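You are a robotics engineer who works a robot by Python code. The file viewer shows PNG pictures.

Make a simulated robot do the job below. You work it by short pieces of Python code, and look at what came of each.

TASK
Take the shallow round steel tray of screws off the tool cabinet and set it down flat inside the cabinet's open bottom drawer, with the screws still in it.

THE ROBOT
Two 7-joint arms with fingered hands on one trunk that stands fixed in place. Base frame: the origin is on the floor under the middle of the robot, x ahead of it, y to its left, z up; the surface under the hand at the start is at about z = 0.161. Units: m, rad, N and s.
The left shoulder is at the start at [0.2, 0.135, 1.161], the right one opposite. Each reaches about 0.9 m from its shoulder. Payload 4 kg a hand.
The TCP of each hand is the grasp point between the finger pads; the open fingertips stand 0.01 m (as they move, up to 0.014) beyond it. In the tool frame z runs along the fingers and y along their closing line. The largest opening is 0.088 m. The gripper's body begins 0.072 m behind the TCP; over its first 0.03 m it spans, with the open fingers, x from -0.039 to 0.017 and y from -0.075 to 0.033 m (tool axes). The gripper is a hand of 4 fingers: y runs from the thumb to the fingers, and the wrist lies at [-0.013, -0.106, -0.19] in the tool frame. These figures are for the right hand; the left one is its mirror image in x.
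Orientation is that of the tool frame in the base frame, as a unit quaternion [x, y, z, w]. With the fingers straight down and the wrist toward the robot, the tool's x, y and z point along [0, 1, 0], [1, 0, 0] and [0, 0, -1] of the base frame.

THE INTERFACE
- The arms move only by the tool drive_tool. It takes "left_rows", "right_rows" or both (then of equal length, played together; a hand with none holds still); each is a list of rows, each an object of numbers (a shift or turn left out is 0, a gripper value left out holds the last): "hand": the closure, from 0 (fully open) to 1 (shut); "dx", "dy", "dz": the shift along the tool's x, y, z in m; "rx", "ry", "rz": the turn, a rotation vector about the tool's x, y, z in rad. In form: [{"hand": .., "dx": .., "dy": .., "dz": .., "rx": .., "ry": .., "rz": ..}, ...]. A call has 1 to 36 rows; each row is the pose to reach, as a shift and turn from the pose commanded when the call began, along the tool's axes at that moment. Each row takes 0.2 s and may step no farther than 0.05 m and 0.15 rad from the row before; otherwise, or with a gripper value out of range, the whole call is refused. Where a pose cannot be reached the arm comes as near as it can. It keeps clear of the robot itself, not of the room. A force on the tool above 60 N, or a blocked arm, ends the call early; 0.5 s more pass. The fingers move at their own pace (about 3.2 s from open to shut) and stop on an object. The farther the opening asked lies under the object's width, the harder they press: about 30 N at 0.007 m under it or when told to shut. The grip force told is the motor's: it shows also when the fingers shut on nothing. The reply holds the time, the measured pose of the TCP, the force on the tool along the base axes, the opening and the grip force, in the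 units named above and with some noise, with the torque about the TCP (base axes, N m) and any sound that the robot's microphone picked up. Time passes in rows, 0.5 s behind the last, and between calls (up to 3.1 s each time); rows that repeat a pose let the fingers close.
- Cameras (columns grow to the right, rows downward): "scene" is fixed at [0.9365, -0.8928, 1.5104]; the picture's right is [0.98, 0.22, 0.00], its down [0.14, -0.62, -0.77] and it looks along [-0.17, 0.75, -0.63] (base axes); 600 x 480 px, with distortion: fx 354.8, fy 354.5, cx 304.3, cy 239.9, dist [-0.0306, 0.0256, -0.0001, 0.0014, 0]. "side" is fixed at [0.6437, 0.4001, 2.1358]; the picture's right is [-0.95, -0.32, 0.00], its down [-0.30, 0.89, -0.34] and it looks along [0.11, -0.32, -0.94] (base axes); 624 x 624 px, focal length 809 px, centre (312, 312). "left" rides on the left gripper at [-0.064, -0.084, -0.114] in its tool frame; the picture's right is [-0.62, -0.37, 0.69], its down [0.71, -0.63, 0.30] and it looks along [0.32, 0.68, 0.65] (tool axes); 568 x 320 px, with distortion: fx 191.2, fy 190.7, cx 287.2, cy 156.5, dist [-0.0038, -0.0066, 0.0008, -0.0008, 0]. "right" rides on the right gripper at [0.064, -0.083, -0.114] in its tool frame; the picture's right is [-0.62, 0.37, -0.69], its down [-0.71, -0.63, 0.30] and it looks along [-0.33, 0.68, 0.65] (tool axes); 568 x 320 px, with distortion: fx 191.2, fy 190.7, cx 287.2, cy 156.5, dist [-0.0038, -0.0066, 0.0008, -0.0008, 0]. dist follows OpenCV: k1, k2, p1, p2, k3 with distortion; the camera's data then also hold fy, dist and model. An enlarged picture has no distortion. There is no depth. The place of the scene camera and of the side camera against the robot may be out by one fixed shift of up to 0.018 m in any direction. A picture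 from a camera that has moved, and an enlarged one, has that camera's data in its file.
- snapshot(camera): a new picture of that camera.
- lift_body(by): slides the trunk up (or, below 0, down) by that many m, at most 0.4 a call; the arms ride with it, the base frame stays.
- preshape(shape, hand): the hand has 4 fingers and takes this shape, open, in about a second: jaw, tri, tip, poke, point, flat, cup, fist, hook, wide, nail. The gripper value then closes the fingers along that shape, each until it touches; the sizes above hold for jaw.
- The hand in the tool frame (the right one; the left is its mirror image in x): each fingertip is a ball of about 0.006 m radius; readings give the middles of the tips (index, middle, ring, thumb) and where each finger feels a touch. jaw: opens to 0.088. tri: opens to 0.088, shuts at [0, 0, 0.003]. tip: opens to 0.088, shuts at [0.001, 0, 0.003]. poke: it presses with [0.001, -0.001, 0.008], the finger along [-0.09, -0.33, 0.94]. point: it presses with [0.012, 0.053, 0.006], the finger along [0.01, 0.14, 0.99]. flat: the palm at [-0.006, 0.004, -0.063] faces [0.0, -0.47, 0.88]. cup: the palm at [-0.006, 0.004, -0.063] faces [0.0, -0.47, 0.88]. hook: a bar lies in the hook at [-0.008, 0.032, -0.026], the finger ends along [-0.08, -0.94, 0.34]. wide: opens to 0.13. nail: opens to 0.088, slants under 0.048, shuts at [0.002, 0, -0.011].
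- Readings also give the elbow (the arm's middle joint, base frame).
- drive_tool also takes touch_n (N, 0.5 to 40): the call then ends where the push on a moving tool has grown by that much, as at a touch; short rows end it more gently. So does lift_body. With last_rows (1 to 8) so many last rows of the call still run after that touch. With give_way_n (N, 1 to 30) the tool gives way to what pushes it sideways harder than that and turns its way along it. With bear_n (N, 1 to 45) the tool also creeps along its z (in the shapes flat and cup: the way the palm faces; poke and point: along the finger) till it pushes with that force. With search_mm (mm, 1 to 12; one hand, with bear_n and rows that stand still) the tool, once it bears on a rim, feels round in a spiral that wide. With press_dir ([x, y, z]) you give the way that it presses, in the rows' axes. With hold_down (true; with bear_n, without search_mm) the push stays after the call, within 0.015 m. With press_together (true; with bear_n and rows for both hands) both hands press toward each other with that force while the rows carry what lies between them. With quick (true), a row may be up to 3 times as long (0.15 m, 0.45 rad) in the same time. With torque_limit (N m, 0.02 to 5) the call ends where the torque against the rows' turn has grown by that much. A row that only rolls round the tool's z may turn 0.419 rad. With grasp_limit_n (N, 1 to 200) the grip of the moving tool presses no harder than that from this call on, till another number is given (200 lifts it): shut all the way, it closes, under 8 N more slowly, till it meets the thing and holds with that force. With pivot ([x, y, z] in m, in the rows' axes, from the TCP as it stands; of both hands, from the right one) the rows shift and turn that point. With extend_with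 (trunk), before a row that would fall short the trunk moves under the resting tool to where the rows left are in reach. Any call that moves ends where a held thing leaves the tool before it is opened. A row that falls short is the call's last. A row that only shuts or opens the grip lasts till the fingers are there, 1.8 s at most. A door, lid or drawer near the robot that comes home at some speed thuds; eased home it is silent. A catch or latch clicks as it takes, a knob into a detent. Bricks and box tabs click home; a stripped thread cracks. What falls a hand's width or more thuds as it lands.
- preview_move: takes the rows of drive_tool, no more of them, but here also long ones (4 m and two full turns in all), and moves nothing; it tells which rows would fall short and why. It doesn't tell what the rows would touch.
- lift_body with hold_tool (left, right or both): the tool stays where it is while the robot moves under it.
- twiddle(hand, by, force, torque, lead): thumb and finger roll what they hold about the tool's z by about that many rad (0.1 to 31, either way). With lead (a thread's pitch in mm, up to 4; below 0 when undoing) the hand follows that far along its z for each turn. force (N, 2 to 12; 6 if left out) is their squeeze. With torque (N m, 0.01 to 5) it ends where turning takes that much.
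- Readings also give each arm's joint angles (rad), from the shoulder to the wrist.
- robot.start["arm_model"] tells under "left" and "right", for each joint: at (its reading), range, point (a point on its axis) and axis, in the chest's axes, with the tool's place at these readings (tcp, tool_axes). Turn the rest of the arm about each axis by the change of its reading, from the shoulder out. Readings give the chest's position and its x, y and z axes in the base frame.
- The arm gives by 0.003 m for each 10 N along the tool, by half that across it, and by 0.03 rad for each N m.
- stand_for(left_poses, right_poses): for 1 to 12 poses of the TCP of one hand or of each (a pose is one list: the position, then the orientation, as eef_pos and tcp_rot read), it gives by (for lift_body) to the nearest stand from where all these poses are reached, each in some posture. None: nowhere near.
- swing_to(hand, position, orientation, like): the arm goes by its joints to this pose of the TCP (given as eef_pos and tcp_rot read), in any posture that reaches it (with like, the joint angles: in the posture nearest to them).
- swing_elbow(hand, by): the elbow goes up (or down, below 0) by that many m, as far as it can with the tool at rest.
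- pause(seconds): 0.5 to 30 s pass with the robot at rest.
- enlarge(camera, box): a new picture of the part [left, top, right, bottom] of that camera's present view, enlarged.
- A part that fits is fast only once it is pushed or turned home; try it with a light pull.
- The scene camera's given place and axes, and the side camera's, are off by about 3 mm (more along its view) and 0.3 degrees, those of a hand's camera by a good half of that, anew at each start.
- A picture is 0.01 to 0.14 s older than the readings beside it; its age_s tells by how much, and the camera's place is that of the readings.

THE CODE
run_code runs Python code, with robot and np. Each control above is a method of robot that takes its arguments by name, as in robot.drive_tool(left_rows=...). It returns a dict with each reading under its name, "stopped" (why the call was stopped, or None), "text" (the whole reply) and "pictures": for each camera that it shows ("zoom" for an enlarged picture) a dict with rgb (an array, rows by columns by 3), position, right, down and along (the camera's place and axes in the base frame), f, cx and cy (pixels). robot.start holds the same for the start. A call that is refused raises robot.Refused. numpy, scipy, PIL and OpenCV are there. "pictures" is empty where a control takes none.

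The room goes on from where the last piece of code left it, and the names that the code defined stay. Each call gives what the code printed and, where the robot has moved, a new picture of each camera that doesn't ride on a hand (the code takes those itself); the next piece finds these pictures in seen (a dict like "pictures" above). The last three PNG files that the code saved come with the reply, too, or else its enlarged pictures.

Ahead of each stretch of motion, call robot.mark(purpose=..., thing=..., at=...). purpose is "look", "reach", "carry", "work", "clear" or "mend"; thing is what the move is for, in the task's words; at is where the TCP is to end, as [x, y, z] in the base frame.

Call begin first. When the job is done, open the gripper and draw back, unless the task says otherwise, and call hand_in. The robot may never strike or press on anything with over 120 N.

Request:
begin()

```text
The code runs in /workdir/runs/start0.
time_s: 0.0
left_eef_pos: [0.5533, 0.2267, 1.204]
left_tcp_rot: [0.707, 0.707, -0.001, 0.0]
left_wrist_force: [0.6, 0.2, 0.5]
left_moment: [0.0, 0.0, -0.02]
left_finger_gap: 0.0876
left_grasp_force: 0.1
left_shape: jaw
left_fingertips: [[-0.0054, 0.0488, 0.0014], [0.0093, 0.0497, 0.0031], [0.0222, 0.05, 0.0005], [-0.001, -0.0495, 0.0004]]
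left_joint angles: [-0.051, -0.197, -0.394, 2.276, 0.319, 0.457, -0.606]
left_elbow: [0.1646, 0.1535, 1.52]
right_eef_pos: [0.4807, -0.1447, 1.1836]
right_tcp_rot: [0.707, 0.707, -0.001, -0.001]
right_wrist_force: [0.3, -0.4, 0.7]
right_moment: [0.0, 0.0, -0.02]
right_finger_gap: 0.0875
right_grasp_force: 0.1
right_shape: jaw
right_fingertips: [[0.0054, 0.05, 0.0019], [-0.0099, 0.0502, 0.003], [-0.0228, 0.0498, -0.0009], [0.0, -0.0507, 0.0012]]
right_joint angles: [0.138, -0.438, 0.007, 2.536, 0.204, 0.408, -0.291]
right_elbow: [0.0811, -0.12, 1.5037]
trunk travel left (down, up): [-0.616, 0.154]
chest position: [0.202, 0.0002, 1.1596]
chest axes: [[1.0, -0.0004, -0.0009], [0.0004, 1.0, -0.0001], [0.0009, 0.0001, 1.0]]
at 0 s; pictures: scene, side
```

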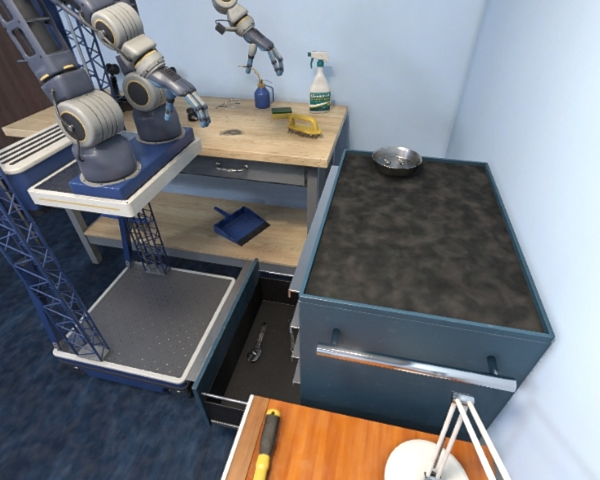

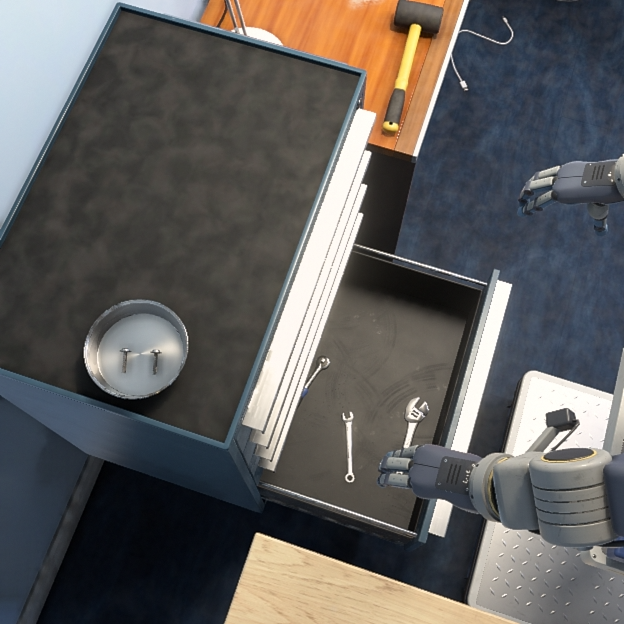

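```python
from PIL import Image
S=robot.start
print({k:v for k,v in S.items() if k not in('pictures','text')})
for c,p in S['pictures'].items():
    print(c,{k:v for k,v in p.items() if k!='rgb'})
a=robot.enlarge(camera='side',box=[66,280,206,420]); za=a['pictures']['zoom']
b=robot.enlarge(camera='scene',box=[350,120,450,200]); zb=b['pictures']['zoom']
c=robot.enlarge(camera='side',box=[230,230,550,550]); zc=c['pictures']['zoom']
for n,z in (('za',za),('zb',zb),('zc',zc)):
    print({k:v for k,v in z.items() if k!='rgb'}, z['rgb'].shape)
```

```text
{'stopped': None, 'time_s': 0.0, 'left_eef_pos': [0.5533, 0.2267, 1.204], 'left_tcp_rot': [0.707, 0.707, -0.001, 0.0], 'left_wrist_force': [0.6, 0.2, 0.5], 'left_moment': [0.0, 0.0, -0.02], 'left_finger_gap': 0.0876, 'left_grasp_force': 0.1, 'left_shape': 'jaw', 'left_fingertips': [[-0.0054, 0.0488, 0.0014], [0.0093, 0.0497, 0.0031], [0.0222, 0.05, 0.0005], [-0.001, -0.0495, 0.0004]], 'left_joint angles': [-0.051, -0.197, -0.394, 2.276, 0.319, 0.457, -0.606], 'left_elbow': [0.1646, 0.1535, 1.52], 'right_eef_pos': [0.4807, -0.1447, 1.1836], 'right_tcp_rot': [0.707, 0.707, -0.001, -0.001], 'right_wrist_force': [0.3, -0.4, 0.7], 'right_moment': [0.0, 0.0, -0.02], 'right_finger_gap': 0.0875, 'right_grasp_force': 0.1, 'right_shape': 'jaw', 'right_fingertips': [[0.0054, 0.05, 0.0019], [-0.0099, 0.0502, 0.003], [-0.0228, 0.0498, -0.0009], [0.0, -0.0507, 0.0012]], 'right_joint angles': [0.138, -0.438, 0.007, 2.536, 0.204, 0.408, -0.291], 'right_elbow': [0.0811, -0.12, 1.5037], 'trunk travel left (down, up)': [-0.616, 0.154], 'chest position': [0.202, 0.0002, 1.1596], 'chest axes': [[1.0, -0.0004, -0.0009], [0.0004, 1.0, -0.0001], [0.0009, 0.0001, 1.0]], 'arm_model': {'left': {'at': [-0.05079, -0.19705, -0.39462, 2.27556, 0.3187, 0.4578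, -0.60493], 'range': [[-2.16421, 2.16421], [-1.46608, 2.05949], [-2.56563, 2.56563], [0.03491, 2.56563], [-2.86234, 2.86234], [-2.00713, 2.00713], [-3.00197, 3.00197]], 'point': [[-0.0009, 0.1349, -0.1495], [-0.0011, 0.1349, 0.0005], [-0.0223, 0.136, 0.1065], [-0.0376, 0.151, 0.3606], [0.0639, 0.185, 0.3417], [0.2445, 0.2396, 0.2337], [0.2866, 0.2396, 0.1779]], 'axis': [[-0.0009, -0.0001, 1.0], [0.0508, 0.9987, 0.0001], [0.1963, -0.0099, -0.9805], [-0.3296, 0.9411, -0.0755], [-0.8307, -0.2511, 0.4969], [-0.4536, 0.8228, -0.3426], [-0.6025, 0.0002, 0.7981]], 'slides': [False, False, False, False, False, False, False], 'tcp': [0.3505, 0.227, 0.044], 'tool_axes': [[0.0004, 1.0, 0.0001], [1.0, -0.0004, 0.0008], [0.0008, 0.0001, -1.0]]}, 'right': {'at': [0.13718, -0.43755, 0.00698, 2.53684, 0.20473, 0.40823, -0.29095], 'range': [[-2.16421, 2.16421], [-1.46608, 2.05949], [-2.56563, 2.56563], [0.03491, 2.56563], [-2.86234, 2.86234], [-2.00713, 2.00713], [-3.00197, 3.00197]], 'point': [[-0.0009, -0.1351, -0.1495], [-0.0011, -0.1351, 0.0005], [-0.0465, -0.1288, 0.0983], [-0.1194, -0.1185, 0.3425], [-0.0133, -0.1326, 0.323], [0.1728, -0.1574, 0.2135], [0.215, -0.1574, 0.1577]], 'axis': [[0.0009, 0.0001, -1.0], [0.1368, 0.9906, 0.0002], [-0.4205, 0.0579, 0.9054], [0.1305, 0.9914, -0.0028], [0.8564, -0.1142, -0.5035], [0.2293, 0.9579, 0.1729], [0.6025, -0.0002, -0.7981]], 'slides': [False, False, False, False, False, False, False], 'tcp': [0.2789, -0.1448, 0.0238], 'tool_axes': [[0.0004, 1.0, 0.0001], [1.0, -0.0004, 0.0009], [0.0009, 0.0001, -1.0]]}}}
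scene {'position': array([ 0.9365, -0.8928,  1.5104]), 'right': array([0.9763, 0.2164, 0.    ]), 'down': array([ 0.1372, -0.6191, -0.7732]), 'along': array([-0.1673,  0.7549, -0.6341]), 'f': 354.8, 'cx': 304.3, 'cy': 239.9, 'fy': 354.5, 'dist': array([-0.0306,  0.0256, -0.0001,  0.0014,  0.    ]), 'model': 'radial', 'age_s': 0.108}
right {'position': array([ 0.3961, -0.0808,  1.2964]), 'right': array([ 0.3682, -0.62  ,  0.6928]), 'down': array([-0.6292, -0.7148, -0.3051]), 'along': array([ 0.6844, -0.3236, -0.6533]), 'f': 191.2, 'cx': 287.2, 'cy': 156.5, 'fy': 190.7, 'dist': array([-0.0038, -0.0066,  0.0008, -0.0008,  0.    ]), 'model': 'radial', 'age_s': 0.038}
left {'position': array([0.4692, 0.1626, 1.3199]), 'right': array([-0.369 , -0.6208, -0.6918]), 'down': array([-0.63  ,  0.7143, -0.3048]), 'along': array([ 0.6833,  0.3234, -0.6545]), 'f': 191.2, 'cx': 287.2, 'cy': 156.5, 'fy': 190.7, 'dist': array([-0.0038, -0.0066,  0.0008, -0.0008,  0.    ]), 'model': 'radial', 'age_s': 0.023}
side {'position': array([0.6437, 0.4001, 2.1358]), 'right': array([-0.949 , -0.3152,  0.    ]), 'down': array([-0.2963,  0.8921, -0.3412]), 'along': array([ 0.1075, -0.3238, -0.94  ]), 'f': 808.6, 'cx': 312.0, 'cy': 312.0, 'age_s': 0.089}
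{'position': array([0.6437, 0.4001, 2.1358]), 'right': array([-0.949 , -0.3152,  0.    ]), 'down': array([-0.2963,  0.8921, -0.3412]), 'along': array([ 0.1075, -0.3238, -0.94  ]), 'f': 3604.2, 'cx': 1096.5, 'cy': 142.6, 'age_s': 0.089} (624, 624, 3)
{'position': array([ 0.9365, -0.8928,  1.5104]), 'right': array([0.9763, 0.2164, 0.    ]), 'down': array([ 0.1372, -0.6191, -0.7732]), 'along': array([-0.1673,  0.7549, -0.6341]), 'f': 2104.9, 'cx': -269.7, 'cy': 715.5, 'age_s': 0.108} (479, 600, 3)
{'position': array([0.6437, 0.4001, 2.1358]), 'right': array([-0.949 , -0.3152,  0.    ]), 'down': array([-0.2963,  0.8921, -0.3412]), 'along': array([ 0.1075, -0.3238, -0.94  ]), 'f': 1576.8, 'cx': 159.9, 'cy': 159.9, 'age_s': 0.089} (624, 624, 3)
at 0 s; pictures: 002_zoom.png, 003_zoom.png, 004_zoom.png
```

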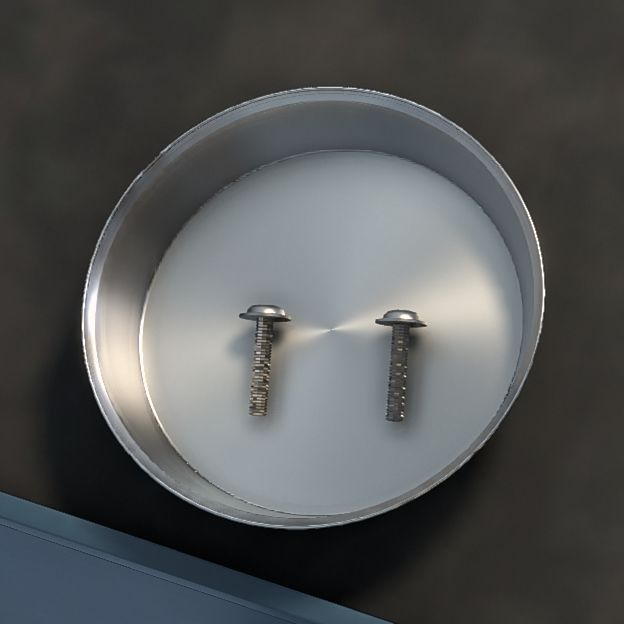

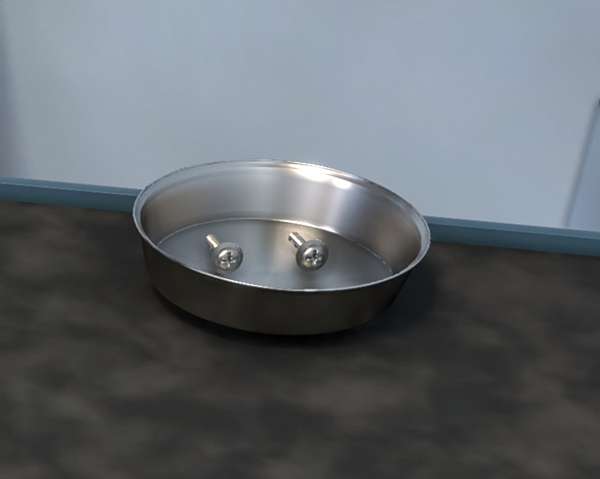

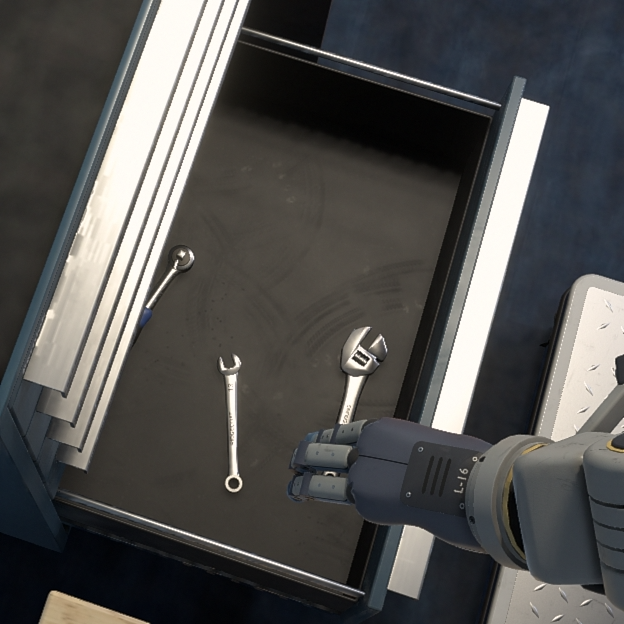

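```python
import cv2
from scipy.spatial.transform import Rotation as Rot
from scipy.optimize import least_squares
def ray(p,u,v):
    fx=p['f']; fy=p.get('fy',fx)
    if 'dist' in p and p['dist'] is not None:
        K=np.array([[fx,0,p['cx']],[0,fy,p['cy']],[0,0,1]])
        xy=cv2.undistortPoints(np.array([[[u,v]]],float),K,np.array(p['dist'],float))[0,0]
    else: xy=np.array([(u-p['cx'])/fx,(v-p['cy'])/fy])
    d=np.array(p['right'])*xy[0]+np.array(p['down'])*xy[1]+np.array(p['along'])
    return np.array(p['position']),d/np.linalg.norm(d)
def proj(p,X):
    X=np.atleast_2d(X)-np.array(p['position'])
    z=X@np.array(p['along']); x=X@np.array(p['right'])/z; y=X@np.array(p['down'])/z
    fx=p['f']; fy=p.get('fy',fx)
    if 'dist' in p and p['dist'] is not None:
        k1,k2,p1,p2,k3=p['dist']; r2=x*x+y*y; s=1+k1*r2+k2*r2**2+k3*r2**3
        x,y=x*s+2*p1*x*y+p2*(r2+2*x*x), y*s+p1*(r2+2*y*y)+2*p2*x*y
    return np.stack([fx*x+p['cx'],fy*y+p['cy']],1)
def onz(p,u,v,z):
    o,d=ray(p,u,v); return o+d*(z-o[2])/d[2]
def tri(*obs):
    A=np.zeros((3,3));b=np.zeros(3);R=[]
    for p,u,v in obs:
        o,d=ray(p,u,v);M=np.eye(3)-np.outer(d,d);A+=M;b+=M@o;R.append((o,M))
    X=np.linalg.solve(A,b); return X,[float(np.linalg.norm(M@(X-o))) for o,M in R]
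np.set_printoptions(precision=4,suppress=True)
zd=robot.enlarge(camera='scene',box=[170,240,370,440])['pictures']['zoom']
Image.fromarray(zd['rgb']).save('zd.png')
print({k:v for k,v in zd.items() if k!='rgb'},zd['rgb'].shape)
for c in('left','right'):
    Image.fromarray(S['pictures'][c]['rgb']).resize((1136,640),Image.LANCZOS).save(c+'0.png')
print(tri((za,265,310),(zb,313,256)),tri((za,401,315),(zb,227,258)))
```

```text
{'position': array([ 0.9365, -0.8928,  1.5104]), 'right': array([0.9763, 0.2164, 0.    ]), 'down': array([ 0.1372, -0.6191, -0.7732]), 'along': array([-0.1673,  0.7549, -0.6341]), 'f': 839.9, 'cx': 382.6, 'cy': -0.3, 'age_s': 0.108} (479, 600, 3)
(array([1.0162, 0.1508, 0.999 ]), [0.0005808433423565659, 0.0005808433423565041]) (array([0.9726, 0.1383, 0.9994]), [0.0003700347261296981, 0.00037003472612975907])
at 0 s; pictures: zd.png, left0.png, right0.png
```

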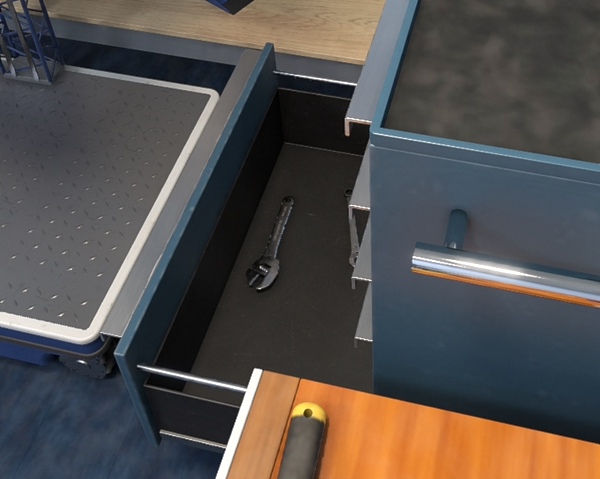

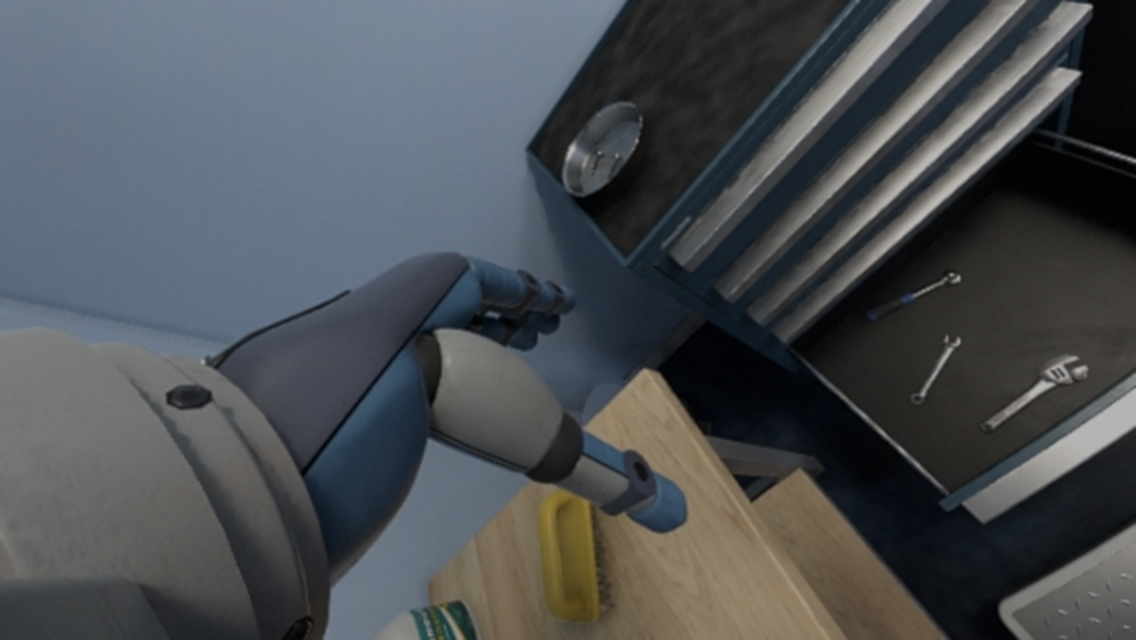

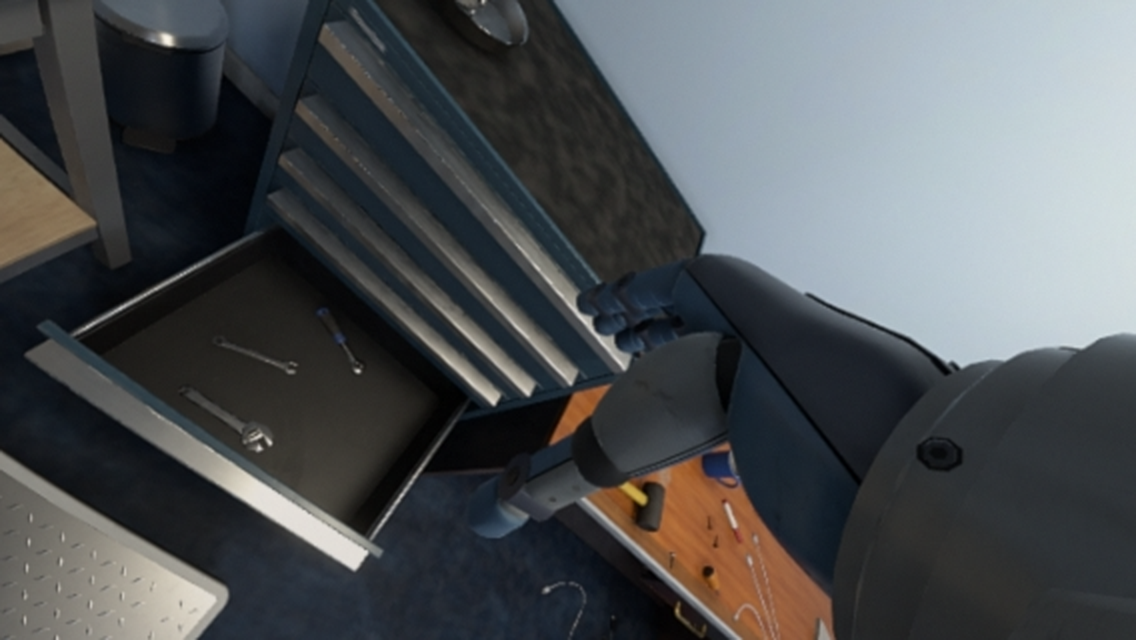

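```python
zl1=robot.enlarge(camera='left',box=[251,45,351,102])['pictures']['zoom']
zl2=robot.enlarge(camera='left',box=[408,125,568,225])['pictures']['zoom']
zr2=robot.enlarge(camera='right',box=[60,140,220,235])['pictures']['zoom']
for n,z in (('zl1',zl1),('zl2',zl2),('zr2',zr2)):
    print({k:v for k,v in z.items() if k!='rgb'}, z['rgb'].shape)
    h,w=z['rgb'].shape[:2]
    Image.fromarray(z['rgb']).resize((2*w,2*h),Image.LANCZOS).save(n+'.png')
```

```text
{'position': array([0.4692, 0.1626, 1.3199]), 'right': array([-0.369 , -0.6208, -0.6918]), 'down': array([-0.63  ,  0.7143, -0.3048]), 'along': array([ 0.6833,  0.3234, -0.6545]), 'f': 1058.3, 'cx': 206.7, 'cy': 622.0, 'age_s': 0.023} (319, 568, 3)
{'position': array([0.4692, 0.1626, 1.3199]), 'right': array([-0.369 , -0.6208, -0.6918]), 'down': array([-0.63  ,  0.7143, -0.3048]), 'along': array([ 0.6833,  0.3234, -0.6545]), 'f': 576.0, 'cx': -347.0, 'cy': 101.2, 'age_s': 0.023} (319, 568, 3)
{'position': array([ 0.3961, -0.0808,  1.2964]), 'right': array([ 0.3682, -0.62  ,  0.6928]), 'down': array([-0.6292, -0.7148, -0.3051]), 'along': array([ 0.6844, -0.3236, -0.6533]), 'f': 627.0, 'cx': 774.5, 'cy': 56.0, 'age_s': 0.038} (319, 568, 3)
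at 0 s; pictures: zl1.png, zl2.png, zr2.png
```

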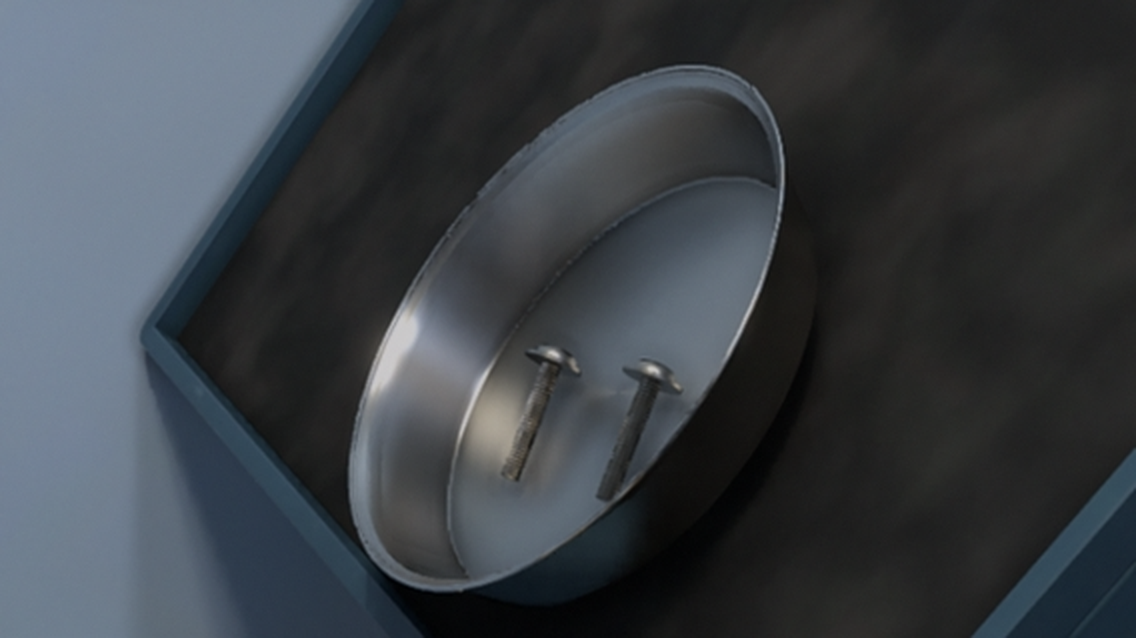

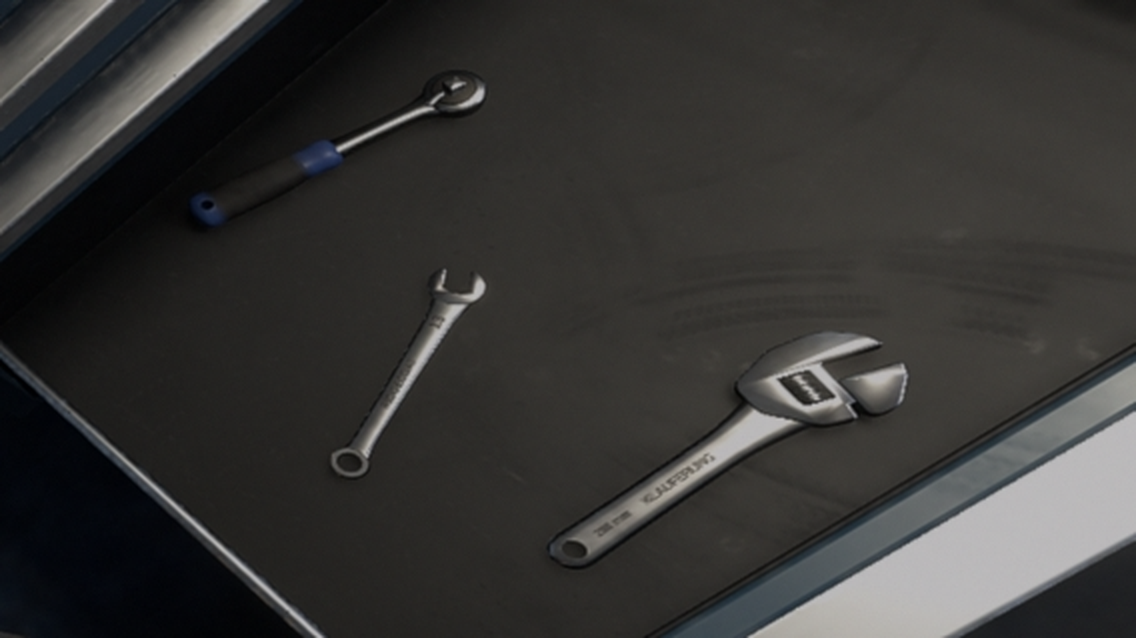

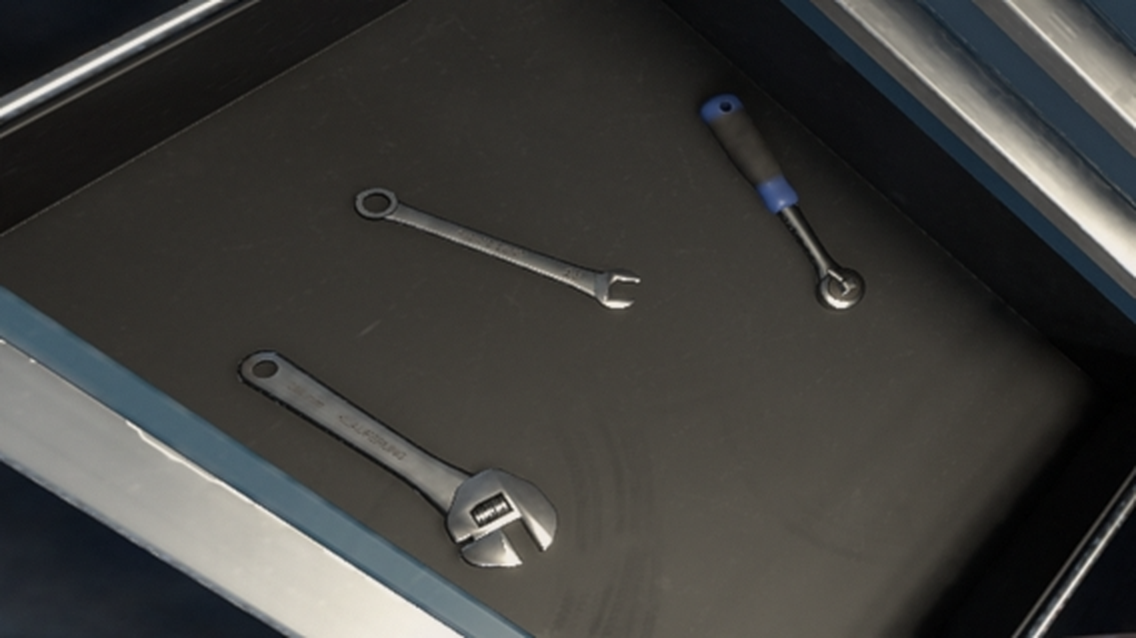

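```python
P=S['pictures']
pts={
 'ring':[(zl2,350/2,462/2),(zr2,376/2,204/2),(zc,233.5,483.5)],
 'ratchet':[(zl2,455/2,85/2),(zr2,846/2,287/2),(zc,180,257)],
 'adjhole':[(zl2,573/2,549/2),(zr2,265/2,369/2),(zd,289,200)],
 'adjworm':[(zl2,806/2,387/2),(zr2,492/2,510/2),(zc,362,357),(zd,262,269)],
 'screw1':[(zl1,553/2,358/2),(za,265,312),(zb,312,255)],
 'screw2':[(zl1,653/2,372/2),(za,401,317),(zb,227,257)],
}
for k,o in pts.items():
    print(k,tri(*o), 'hands only',tri(*o[:2]) if not k.startswith('s') else '')
# solve shift
def shifted(p,s):
    q=dict(p);q['position']=np.array(p['position'])+s;return q
def isfixed(p): return p['position'][2]>1.45
def res(s):
    r=[]
    for k,o in pts.items():
        oo=[(shifted(p,s) if isfixed(p) else p,u,v) for p,u,v in o]
        X,_=tri(*oo)
        for p,u,v in oo:
            o_,d=ray(p,u,v); w=X-o_; r+=list(np.cross(d,w)/np.linalg.norm(w)/0.004)
    return np.array(r+list(s/0.012))
f=least_squares(res,np.zeros(3));print(f.x,f.cost,0.5*np.sum(res(np.zeros(3))**2))
rim={'za':[(325,87),(420,102),(500,170),(545,290),(520,390),(440,483),(300,529),(200,505),(120,437),(83,330),(105,230),(170,148),(245,102)],
'zb':[(133,212),(160,178),(210,163),(265,160),(330,168),(390,190),(430,235),(405,272),(360,287),(300,292),(230,283),(165,254)],
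'zl1':[(x/2,y/2) for x,y in [(690,66),(755,88),(785,160),(770,265),(727,360),(665,450),(590,527),(510,575),(440,592),(375,563),(349,480),(370,370),(420,270),(480,192),(550,125),(620,82)]]}
def rimres(x,names,s=np.zeros(3)):
    r=[]
    for n in names:
        p=globals()[n]; p=shifted(p,s) if isfixed(p) else p
        for u,v in rim[n]:
            X=onz(p,u,v,x[2]); r.append(np.hypot(*(X[:2]-x[:2]))-x[3])
    return np.array(r)
for names in (['za','zb'],['za','zl1'],['zb','zl1'],['za','zb','zl1']):
    for s in (np.zeros(3),f.x):
        g=least_squares(rimres,[0.99,0.15,1.03,0.07],args=(names,s));print(names,g.x,np.std(g.fun))
```

```text
ring (array([0.6485, 0.0951, 0.1555]), [0.0007920015575942624, 0.0008824517396190288, 0.00023345450337772778]) hands only (array([0.6482, 0.095 , 0.1569]), [0.0008160523657488487, 0.0008160523657487469])
ratchet (array([ 0.8017, -0.1595,  0.1688]), [0.0008968874277750673, 0.00017162459359306806, 0.0010195688500131421]) hands only (array([ 0.8006, -0.1594,  0.1724]), [7.424306048391242e-05, 7.424306048390319e-05])
adjhole (array([0.5376, 0.0521, 0.1796]), [0.0021865633719135554, 0.004130847958075199, 0.004405728343657023]) hands only (array([0.5378, 0.051 , 0.1583]), [0.0008496399094603504, 0.0008496399094599384])
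adjworm (array([ 0.5413, -0.1021,  0.1826]), [0.0020351952448276157, 0.0019593958431310867, 0.0007280998842775789, 0.0013782013277253233]) hands only (array([ 0.5432, -0.1042,  0.1657]), [0.0007114776070335304, 0.0007114776070335593])
screw1 (array([1.0146, 0.1529, 0.9916]), [0.008584766425262277, 0.004092086389832761, 0.00669511049773406]) hands only 
screw2 (array([0.971 , 0.1401, 0.9921]), [0.00854662817192932, 0.003956557673178347, 0.00667406807876268]) hands only 
[-0.0011 -0.0007 -0.0161] 1.9450005478761763 15.785052371846525
['za', 'zb'] [0.996  0.1476 1.0178 0.0749] 0.0009140613112653983
['za', 'zb'] [0.995  0.1469 1.0017 0.0749] 0.000914061311265438
['za', 'zl1'] [1.0014 0.1458 0.9965 0.0767] 0.0021669990937487897
['za', 'zl1'] [0.994  0.1478 1.0009 0.0754] 0.001067605300028943
['zb', 'zl1'] [0.986  0.156  1.0104 0.0757] 0.008230279839725184
['zb', 'zl1'] [0.9953 0.1492 1.0004 0.0758] 0.0008700760387963176
['za', 'zb', 'zl1'] [0.9892 0.1525 1.011  0.0758] 0.0084975874377547
['za', 'zb', 'zl1'] [0.9946 0.148  1.0009 0.0754] 0.0011922442745766393
at 0 s; pictures: none, as the robot has not moved
```

```python
sh=f.x.copy()
Za,Zb,Zc,Zd=[shifted(p,sh) for p in (za,zb,zc,zd)]
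SC=shifted(P['scene'],sh);SD=shifted(P['side'],sh);L0=P['left'];R0=P['right']
fl={'Za':[(340,150),(420,165),(490,220),(523,310),(140,345),(160,260),(215,195),(280,158),(165,440),(230,497),(310,516)],
'Zb':[(160,243),(200,224),(260,218),(320,226),(370,250),(391,270)],
'zl1':[(x/2,y/2) for x,y in [(740,178),(680,188),(600,238),(530,310),(480,385),(452,465),(452,540)]]}
def cres(x,D):
    return np.array([np.hypot(*(onz(globals()[n],u,v,x[2])[:2]-x[:2]))-x[3] for n in D for u,v in D[n]])
g=least_squares(cres,[0.99,0.15,0.98,0.06],args=(fl,));print('floor',g.x,np.std(g.fun))
print('cab front right top',tri((SC,299,294),(SD,366,71)))
print('cab front left top',tri((SC,345,150),(SD,227,449),(L0,629/2,266/2)))
print('cab back right top',tri((SC,553,336),(SD,118,2),(R0,704/2,233/2)))
print('cab back left top',tri((SC,488,163),(zl1,141/2,338/2)))
print('drawer front right top',tri((Zd,119,354),(Zc,520,77),(R0,380/2,554/2)))
print('drawer front left top',tri((Zd,270,43),(Zc,373,614),(R0,43/2,324/2),(L0,946/2,506/2)))
print('rail right front',tri((Zd,139,366),(Zc,500,106)))
print('rail left front',tri((Zd,276,72),(Zc,362,596)))
print('handle1 right',tri((Zd,346,119),(SD,376,113)))
print('handle4 right',tri((Zd,355,338),(SD,363,214),(R0,497/2,402/2)))
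print('handle4 left',tri((Zc,86,470),(R0,268/2,197/2),(L0,789/2,342/2)))
print('handle1 left',tri((Zc,65,390),(R0,322/2,30/2),(L0,690/2,268/2)))
for n,uv in {'fl front right':(Zc,462,175),'fl left front':(Zd,284,143),'floor back right':(zr2,1095/2,375/2),'floor back':(zr2,750/2,70/2),'adj head tip':(Zc,368,326),'ratchet':(Zc,181,245),'spanner':(Zc,229,354)}.items():
    print(n,onz(*uv,0.161))
z=robot.enlarge(camera='right',box=[205,0,285,45])['pictures']['zoom'];zr1=z
Image.fromarray(z['rgb']).resize((1136,638),Image.LANCZOS).save('zr1.png')
im=(255*(zb['rgb']/255.)**0.5).astype(np.uint8);Image.fromarray(im[120:380,100:480]).resize((1140,780),Image.LANCZOS).save('zbg.png')
```

```text
floor [0.9946 0.1481 0.9719 0.0636] 0.0013433470415084464
cab front right top (array([ 0.8238, -0.4369,  0.9717]), [0.00019497787669087873, 0.00019497787669075985])
cab front left top (array([0.8249, 0.2374, 0.9637]), [0.0027772097047287685, 0.0005072127468316502, 0.002731482234861877])
cab back right top (array([ 1.2798, -0.4388,  0.9686]), [0.0036762481189520305, 0.0013109447971826585, 0.0043368657462244005])
cab back left top (array([1.2872, 0.2427, 0.9655]), [0.0012393681717977859, 0.0012393681717977557])
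drawer front right top (array([ 0.4692, -0.4171,  0.4189]), [0.0007891729291708734, 0.0007396325923953219, 0.0014142891918797313])
drawer front left top (array([0.4686, 0.2138, 0.4148]), [0.0033124812328057893, 0.005848641632901027, 0.0035947391122729015, 0.005332459187264498])
rail right front (array([ 0.4784, -0.4007,  0.3599]), [0.0008433495921439635, 0.0008433495921439696])
rail left front (array([0.4806, 0.1998, 0.3577]), [0.0016497615401312713, 0.0016497615401311852])
handle1 right (array([ 0.7898, -0.3922,  0.927 ]), [0.0004820294616813335, 0.0004820294616812458])
handle4 right (array([ 0.7917, -0.3937,  0.5494]), [0.0016071214667158873, 0.0043716027053382475, 0.0042888260725946])
handle4 left (array([0.789 , 0.1868, 0.5333]), [0.0024889169406384156, 0.0034542599009960025, 0.005421486984380267])
handle1 left (array([0.7888, 0.1878, 0.9137]), [0.002016015980851495, 0.0015323456507784685, 0.0021230558930168224])
fl front right [ 0.4824 -0.3806  0.161 ]
fl left front [0.4855 0.1924 0.161 ]
floor back right [ 0.8877 -0.3729  0.161 ]
floor back [0.8891 0.0191 0.161 ]
adj head tip [ 0.5444 -0.1453  0.161 ]
ratchet [ 0.8037 -0.1725  0.161 ]
spanner [ 0.7014 -0.0549  0.161 ]
at 0 s; pictures: zr1.png, zbg.png
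```

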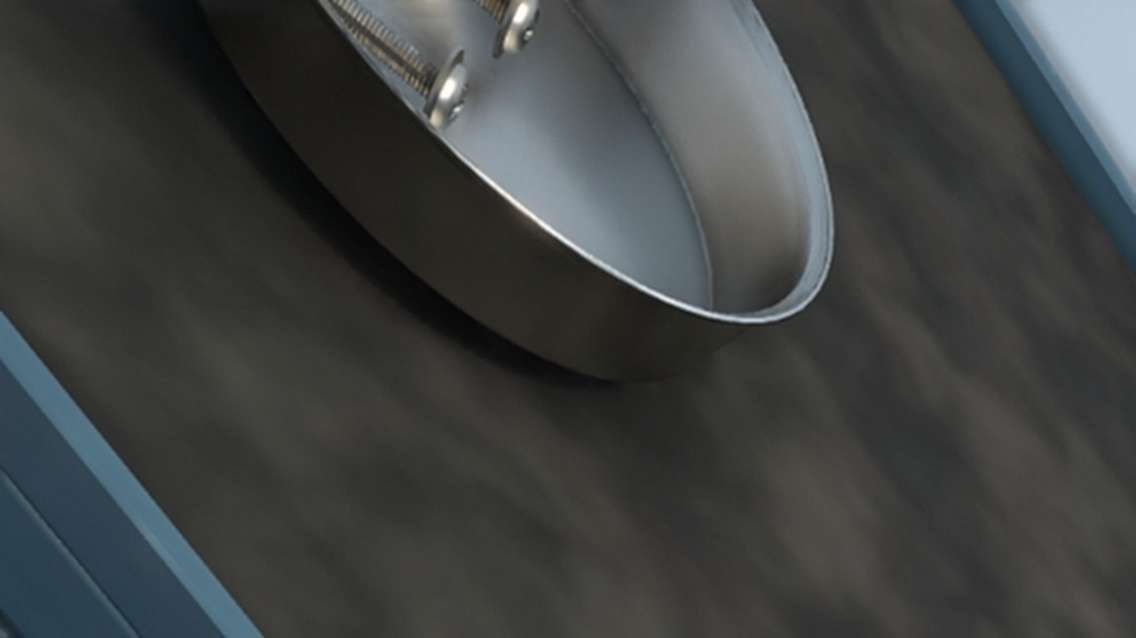

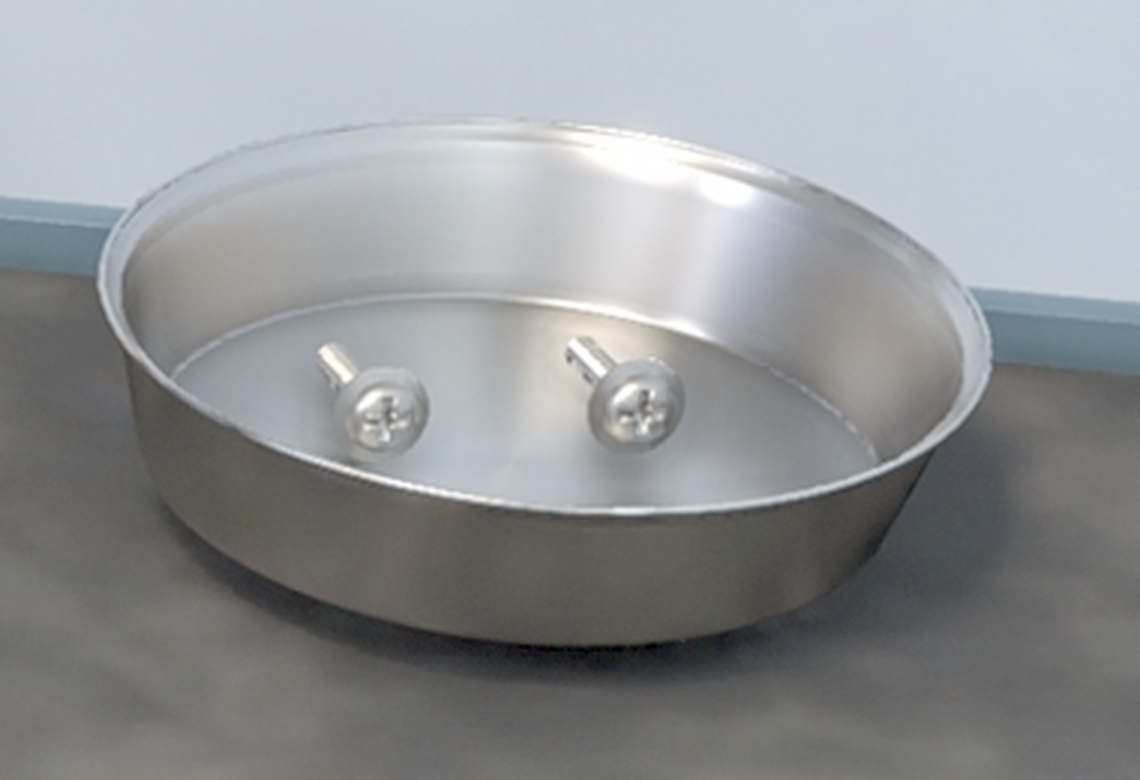

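```python
h1=robot.enlarge(camera='scene',box=[195,0,305,88])['pictures']['zoom']
h2=robot.enlarge(camera='scene',box=[60,0,240,144])['pictures']['zoom']
h3=robot.enlarge(camera='side',box=[364,340,624,600])['pictures']['zoom']
print('platform corner front right', onz(SC,133,205,0.95), onz(SC,133,205,1.0))
print('bench corner',tri((SC,330,160),(SD,258,533),(L0,648/2,368/2)))
print('desk corner',tri((SC,251,395),(SD,417,155)))
print('base corner',tri((SC,184,385),(SD,526,372),(R0,226/2,592/2)))
```

```text
platform corner front right [ 0.2948 -0.1993  0.95  ] [ 0.3537 -0.2631  1.    ]
bench corner (array([0.7555, 0.3299, 0.8722]), [0.009141740124105584, 0.004622006070940654, 0.004887504667386458])
desk corner (array([ 0.7139, -0.5045,  0.6509]), [0.0010505318348201106, 0.0010505318348200865])
base corner (array([ 0.3054, -0.2939,  0.1501]), [0.0027559045599109175, 0.0024128094545804216, 0.0023484740887575405])
at 0 s; pictures: 010_zoom.png, 011_zoom.png, 012_zoom.png
```

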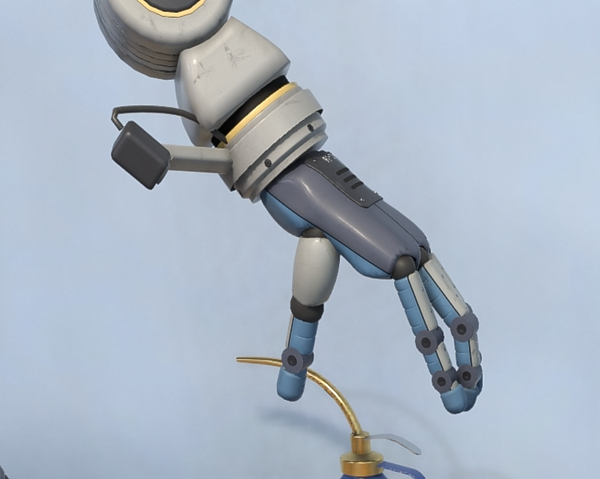

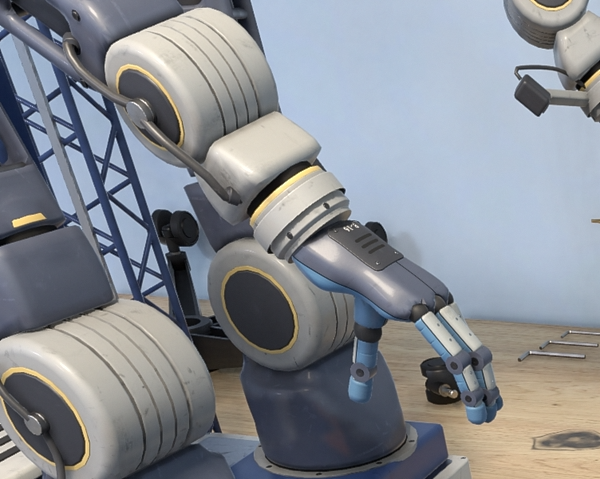

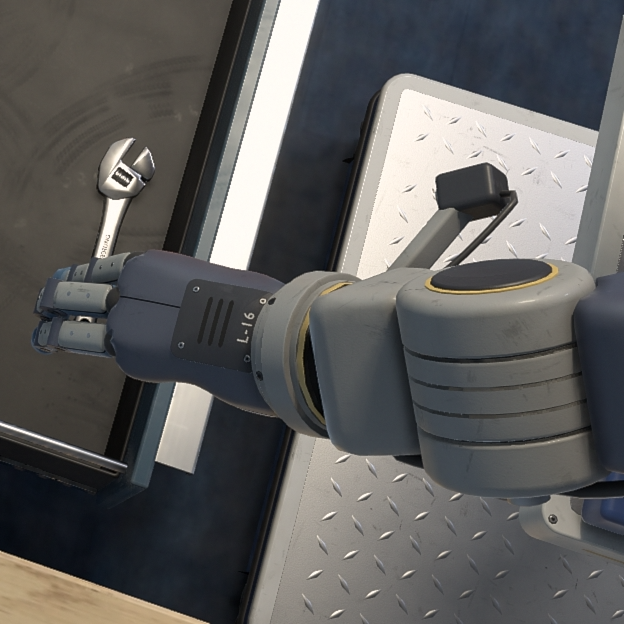

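```python
from scipy.spatial.transform import Slerp
Rdown=np.array([[0,1,0],[1,0,0],[0,0,-1.]]).T
def Rtool(yaw,tilt):
    return Rot.from_euler('z',yaw,degrees=True)*Rot.from_euler('y',-tilt,degrees=True)*Rot.from_matrix(Rdown)
print(Rtool(0,33).as_matrix())
def rows_for(p0,r0,poses,hand=None):
    out=[]
    for i,(p,r) in enumerate(poses):
        d=r0.inv().apply(np.array(p)-p0); w=(r0.inv()*r).as_rotvec()
        row=dict(dx=float(d[0]),dy=float(d[1]),dz=float(d[2]),rx=float(w[0]),ry=float(w[1]),rz=float(w[2]))
        if hand is not None: row['hand']=float(hand if np.isscalar(hand) else hand[i])
        out.append(row)
    return out
def bez(C,t):
    C=[np.array(c,float) for c in C]
    while len(C)>1: C=[(1-t)*a+t*b for a,b in zip(C[:-1],C[1:])]
    return C[0]
def ease(t): return 0.5-0.5*np.cos(np.pi*t)
def path(C,r0,r1,n):
    s=Slerp([0,1],Rot.concatenate([r0,r1]))
    return [(bez(C,ease(i/n)),s(float(np.clip(ease(i/n),0,1)))) for i in range(1,n+1)]
def pose(r): return np.array(r['left_eef_pos']),Rot.from_quat(r['left_tcp_rot'])
def show(r):
    for k in r:
        if k.startswith('left') or k in('stopped','time_s','chest position','trunk travel left (down, up)','right_eef_pos') or 'sound' in k: print(k,r[k])
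# mat height from the inner corner
top=onz(zl1,157/2,326/2,0.967); o,d=ray(zl1,176/2,338/2); print('lip',top,'mat',o+d*(top[0]-o[0])/d[0])
p0,r0=pose(S)
G=np.array([0.9276,0.143,0.984]); up=np.array([-np.sin(np.radians(18)),0,np.cos(np.radians(18))])
PG=G+0.055*up
ps=path([p0,[0.72,0.17,1.19],PG+0.07*up,PG],r0,Rtool(0,33),18)
rw=rows_for(p0,r0,ps,0.7)
print(max(np.linalg.norm(a[0]-b[0]) for a,b in zip(ps[1:],ps[:-1])))
print(robot.preview_move(left_rows=rw+rows_for(p0,r0,[(G,Rtool(0,33)),(G+[0,0,0.06],Rtool(0,33)),([0.75,0.0,1.05],Rtool(-40,33)),([0.65,-0.17,1.0],Rtool(-80,33)),([0.65,-0.17,0.80],Rtool(-80,33))]))['text'])
for yaw in(-70,-80,-90):
    print(yaw,robot.stand_for(left_poses=[[0.65,-0.175,0.183]+list(Rtool(yaw,33).as_quat())])['text'])
```

```text
[[ 0.      0.8387  0.5446]
 [ 1.      0.      0.    ]
 [ 0.      0.5446 -0.8387]]
lip [1.275  0.2341 0.967 ] mat [1.275  0.2333 0.9581]
0.04080264785885103
every row is in reach
left fingertips at the last pose, as now bent (base frame): [[0.651, -0.211, 0.825], [0.665, -0.21, 0.825], [0.679, -0.206, 0.827], [0.642, -0.128, 0.772]]
-70 by: -0.6
-80 by: -0.6
-90 by: -0.6
at 0 s; pictures: scene, side
```

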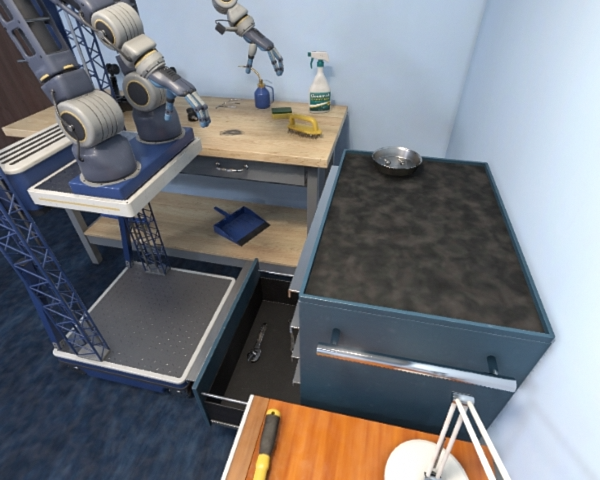

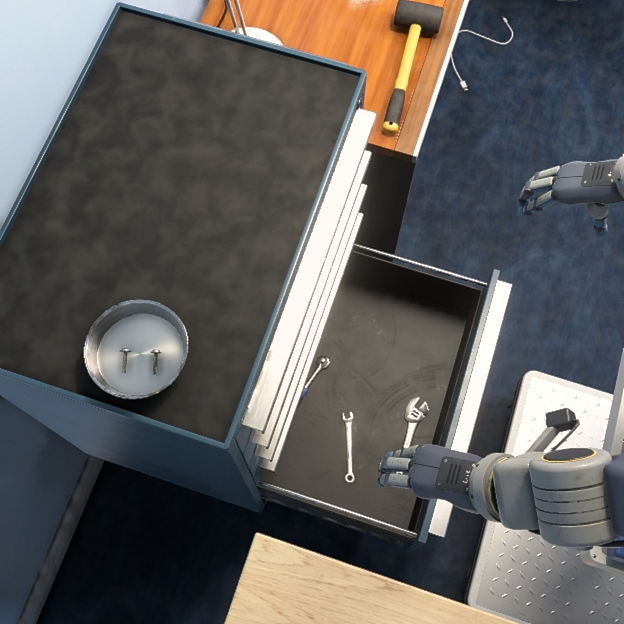

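```python
robot.mark(purpose='reach',thing='steel tray of screws',at=[float(x) for x in G])
r=robot.drive_tool(left_rows=rw); show(r)
cmd=(PG.copy(),Rtool(0,33))
a1=robot.enlarge(camera='scene',box=[325,95,435,183])['pictures']['zoom']
a2=robot.enlarge(camera='side',box=[66,260,246,440])['pictures']['zoom']
a3=robot.enlarge(camera='left',box=[200,85,440,220])['pictures']['zoom']
Image.fromarray(a1['rgb']).resize((1200,958),Image.LANCZOS).save('a1.png')
Image.fromarray(a2['rgb']).save('a2.png')
Image.fromarray(a3['rgb']).resize((1136,638),Image.LANCZOS).save('a3.png')
```

```text
stopped None
time_s 4.2
left_eef_pos [0.9099, 0.1441, 1.0377]
left_tcp_rot [0.68, 0.677, 0.202, 0.198]
left_wrist_force [-0.3, -0.1, 0.3]
left_moment [-0.03, 0.0, 0.02]
left_finger_gap 0.0262
left_grasp_force 0.1
left_shape jaw
left_fingertips [[-0.0042, 0.0189, 0.0028], [0.009, 0.0191, 0.0027], [0.0231, 0.0204, 0.0003], [-0.0005, -0.0197, 0.0018]]
left_joint angles [-0.394, 0.96, -0.653, 1.646, 2.827, 0.649, -2.405]
left_elbow [0.4961, 0.0363, 1.3428]
right_eef_pos [0.4809, -0.145, 1.1838]
left joints allow a turn about the tool's z of [2.269, 0.0]
trunk travel left (down, up) [-0.616, 0.154]
chest position [0.2016, 0.0003, 1.1599]
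at 4 s; pictures: scene, side, a1.png, a2.png, a3.png
```

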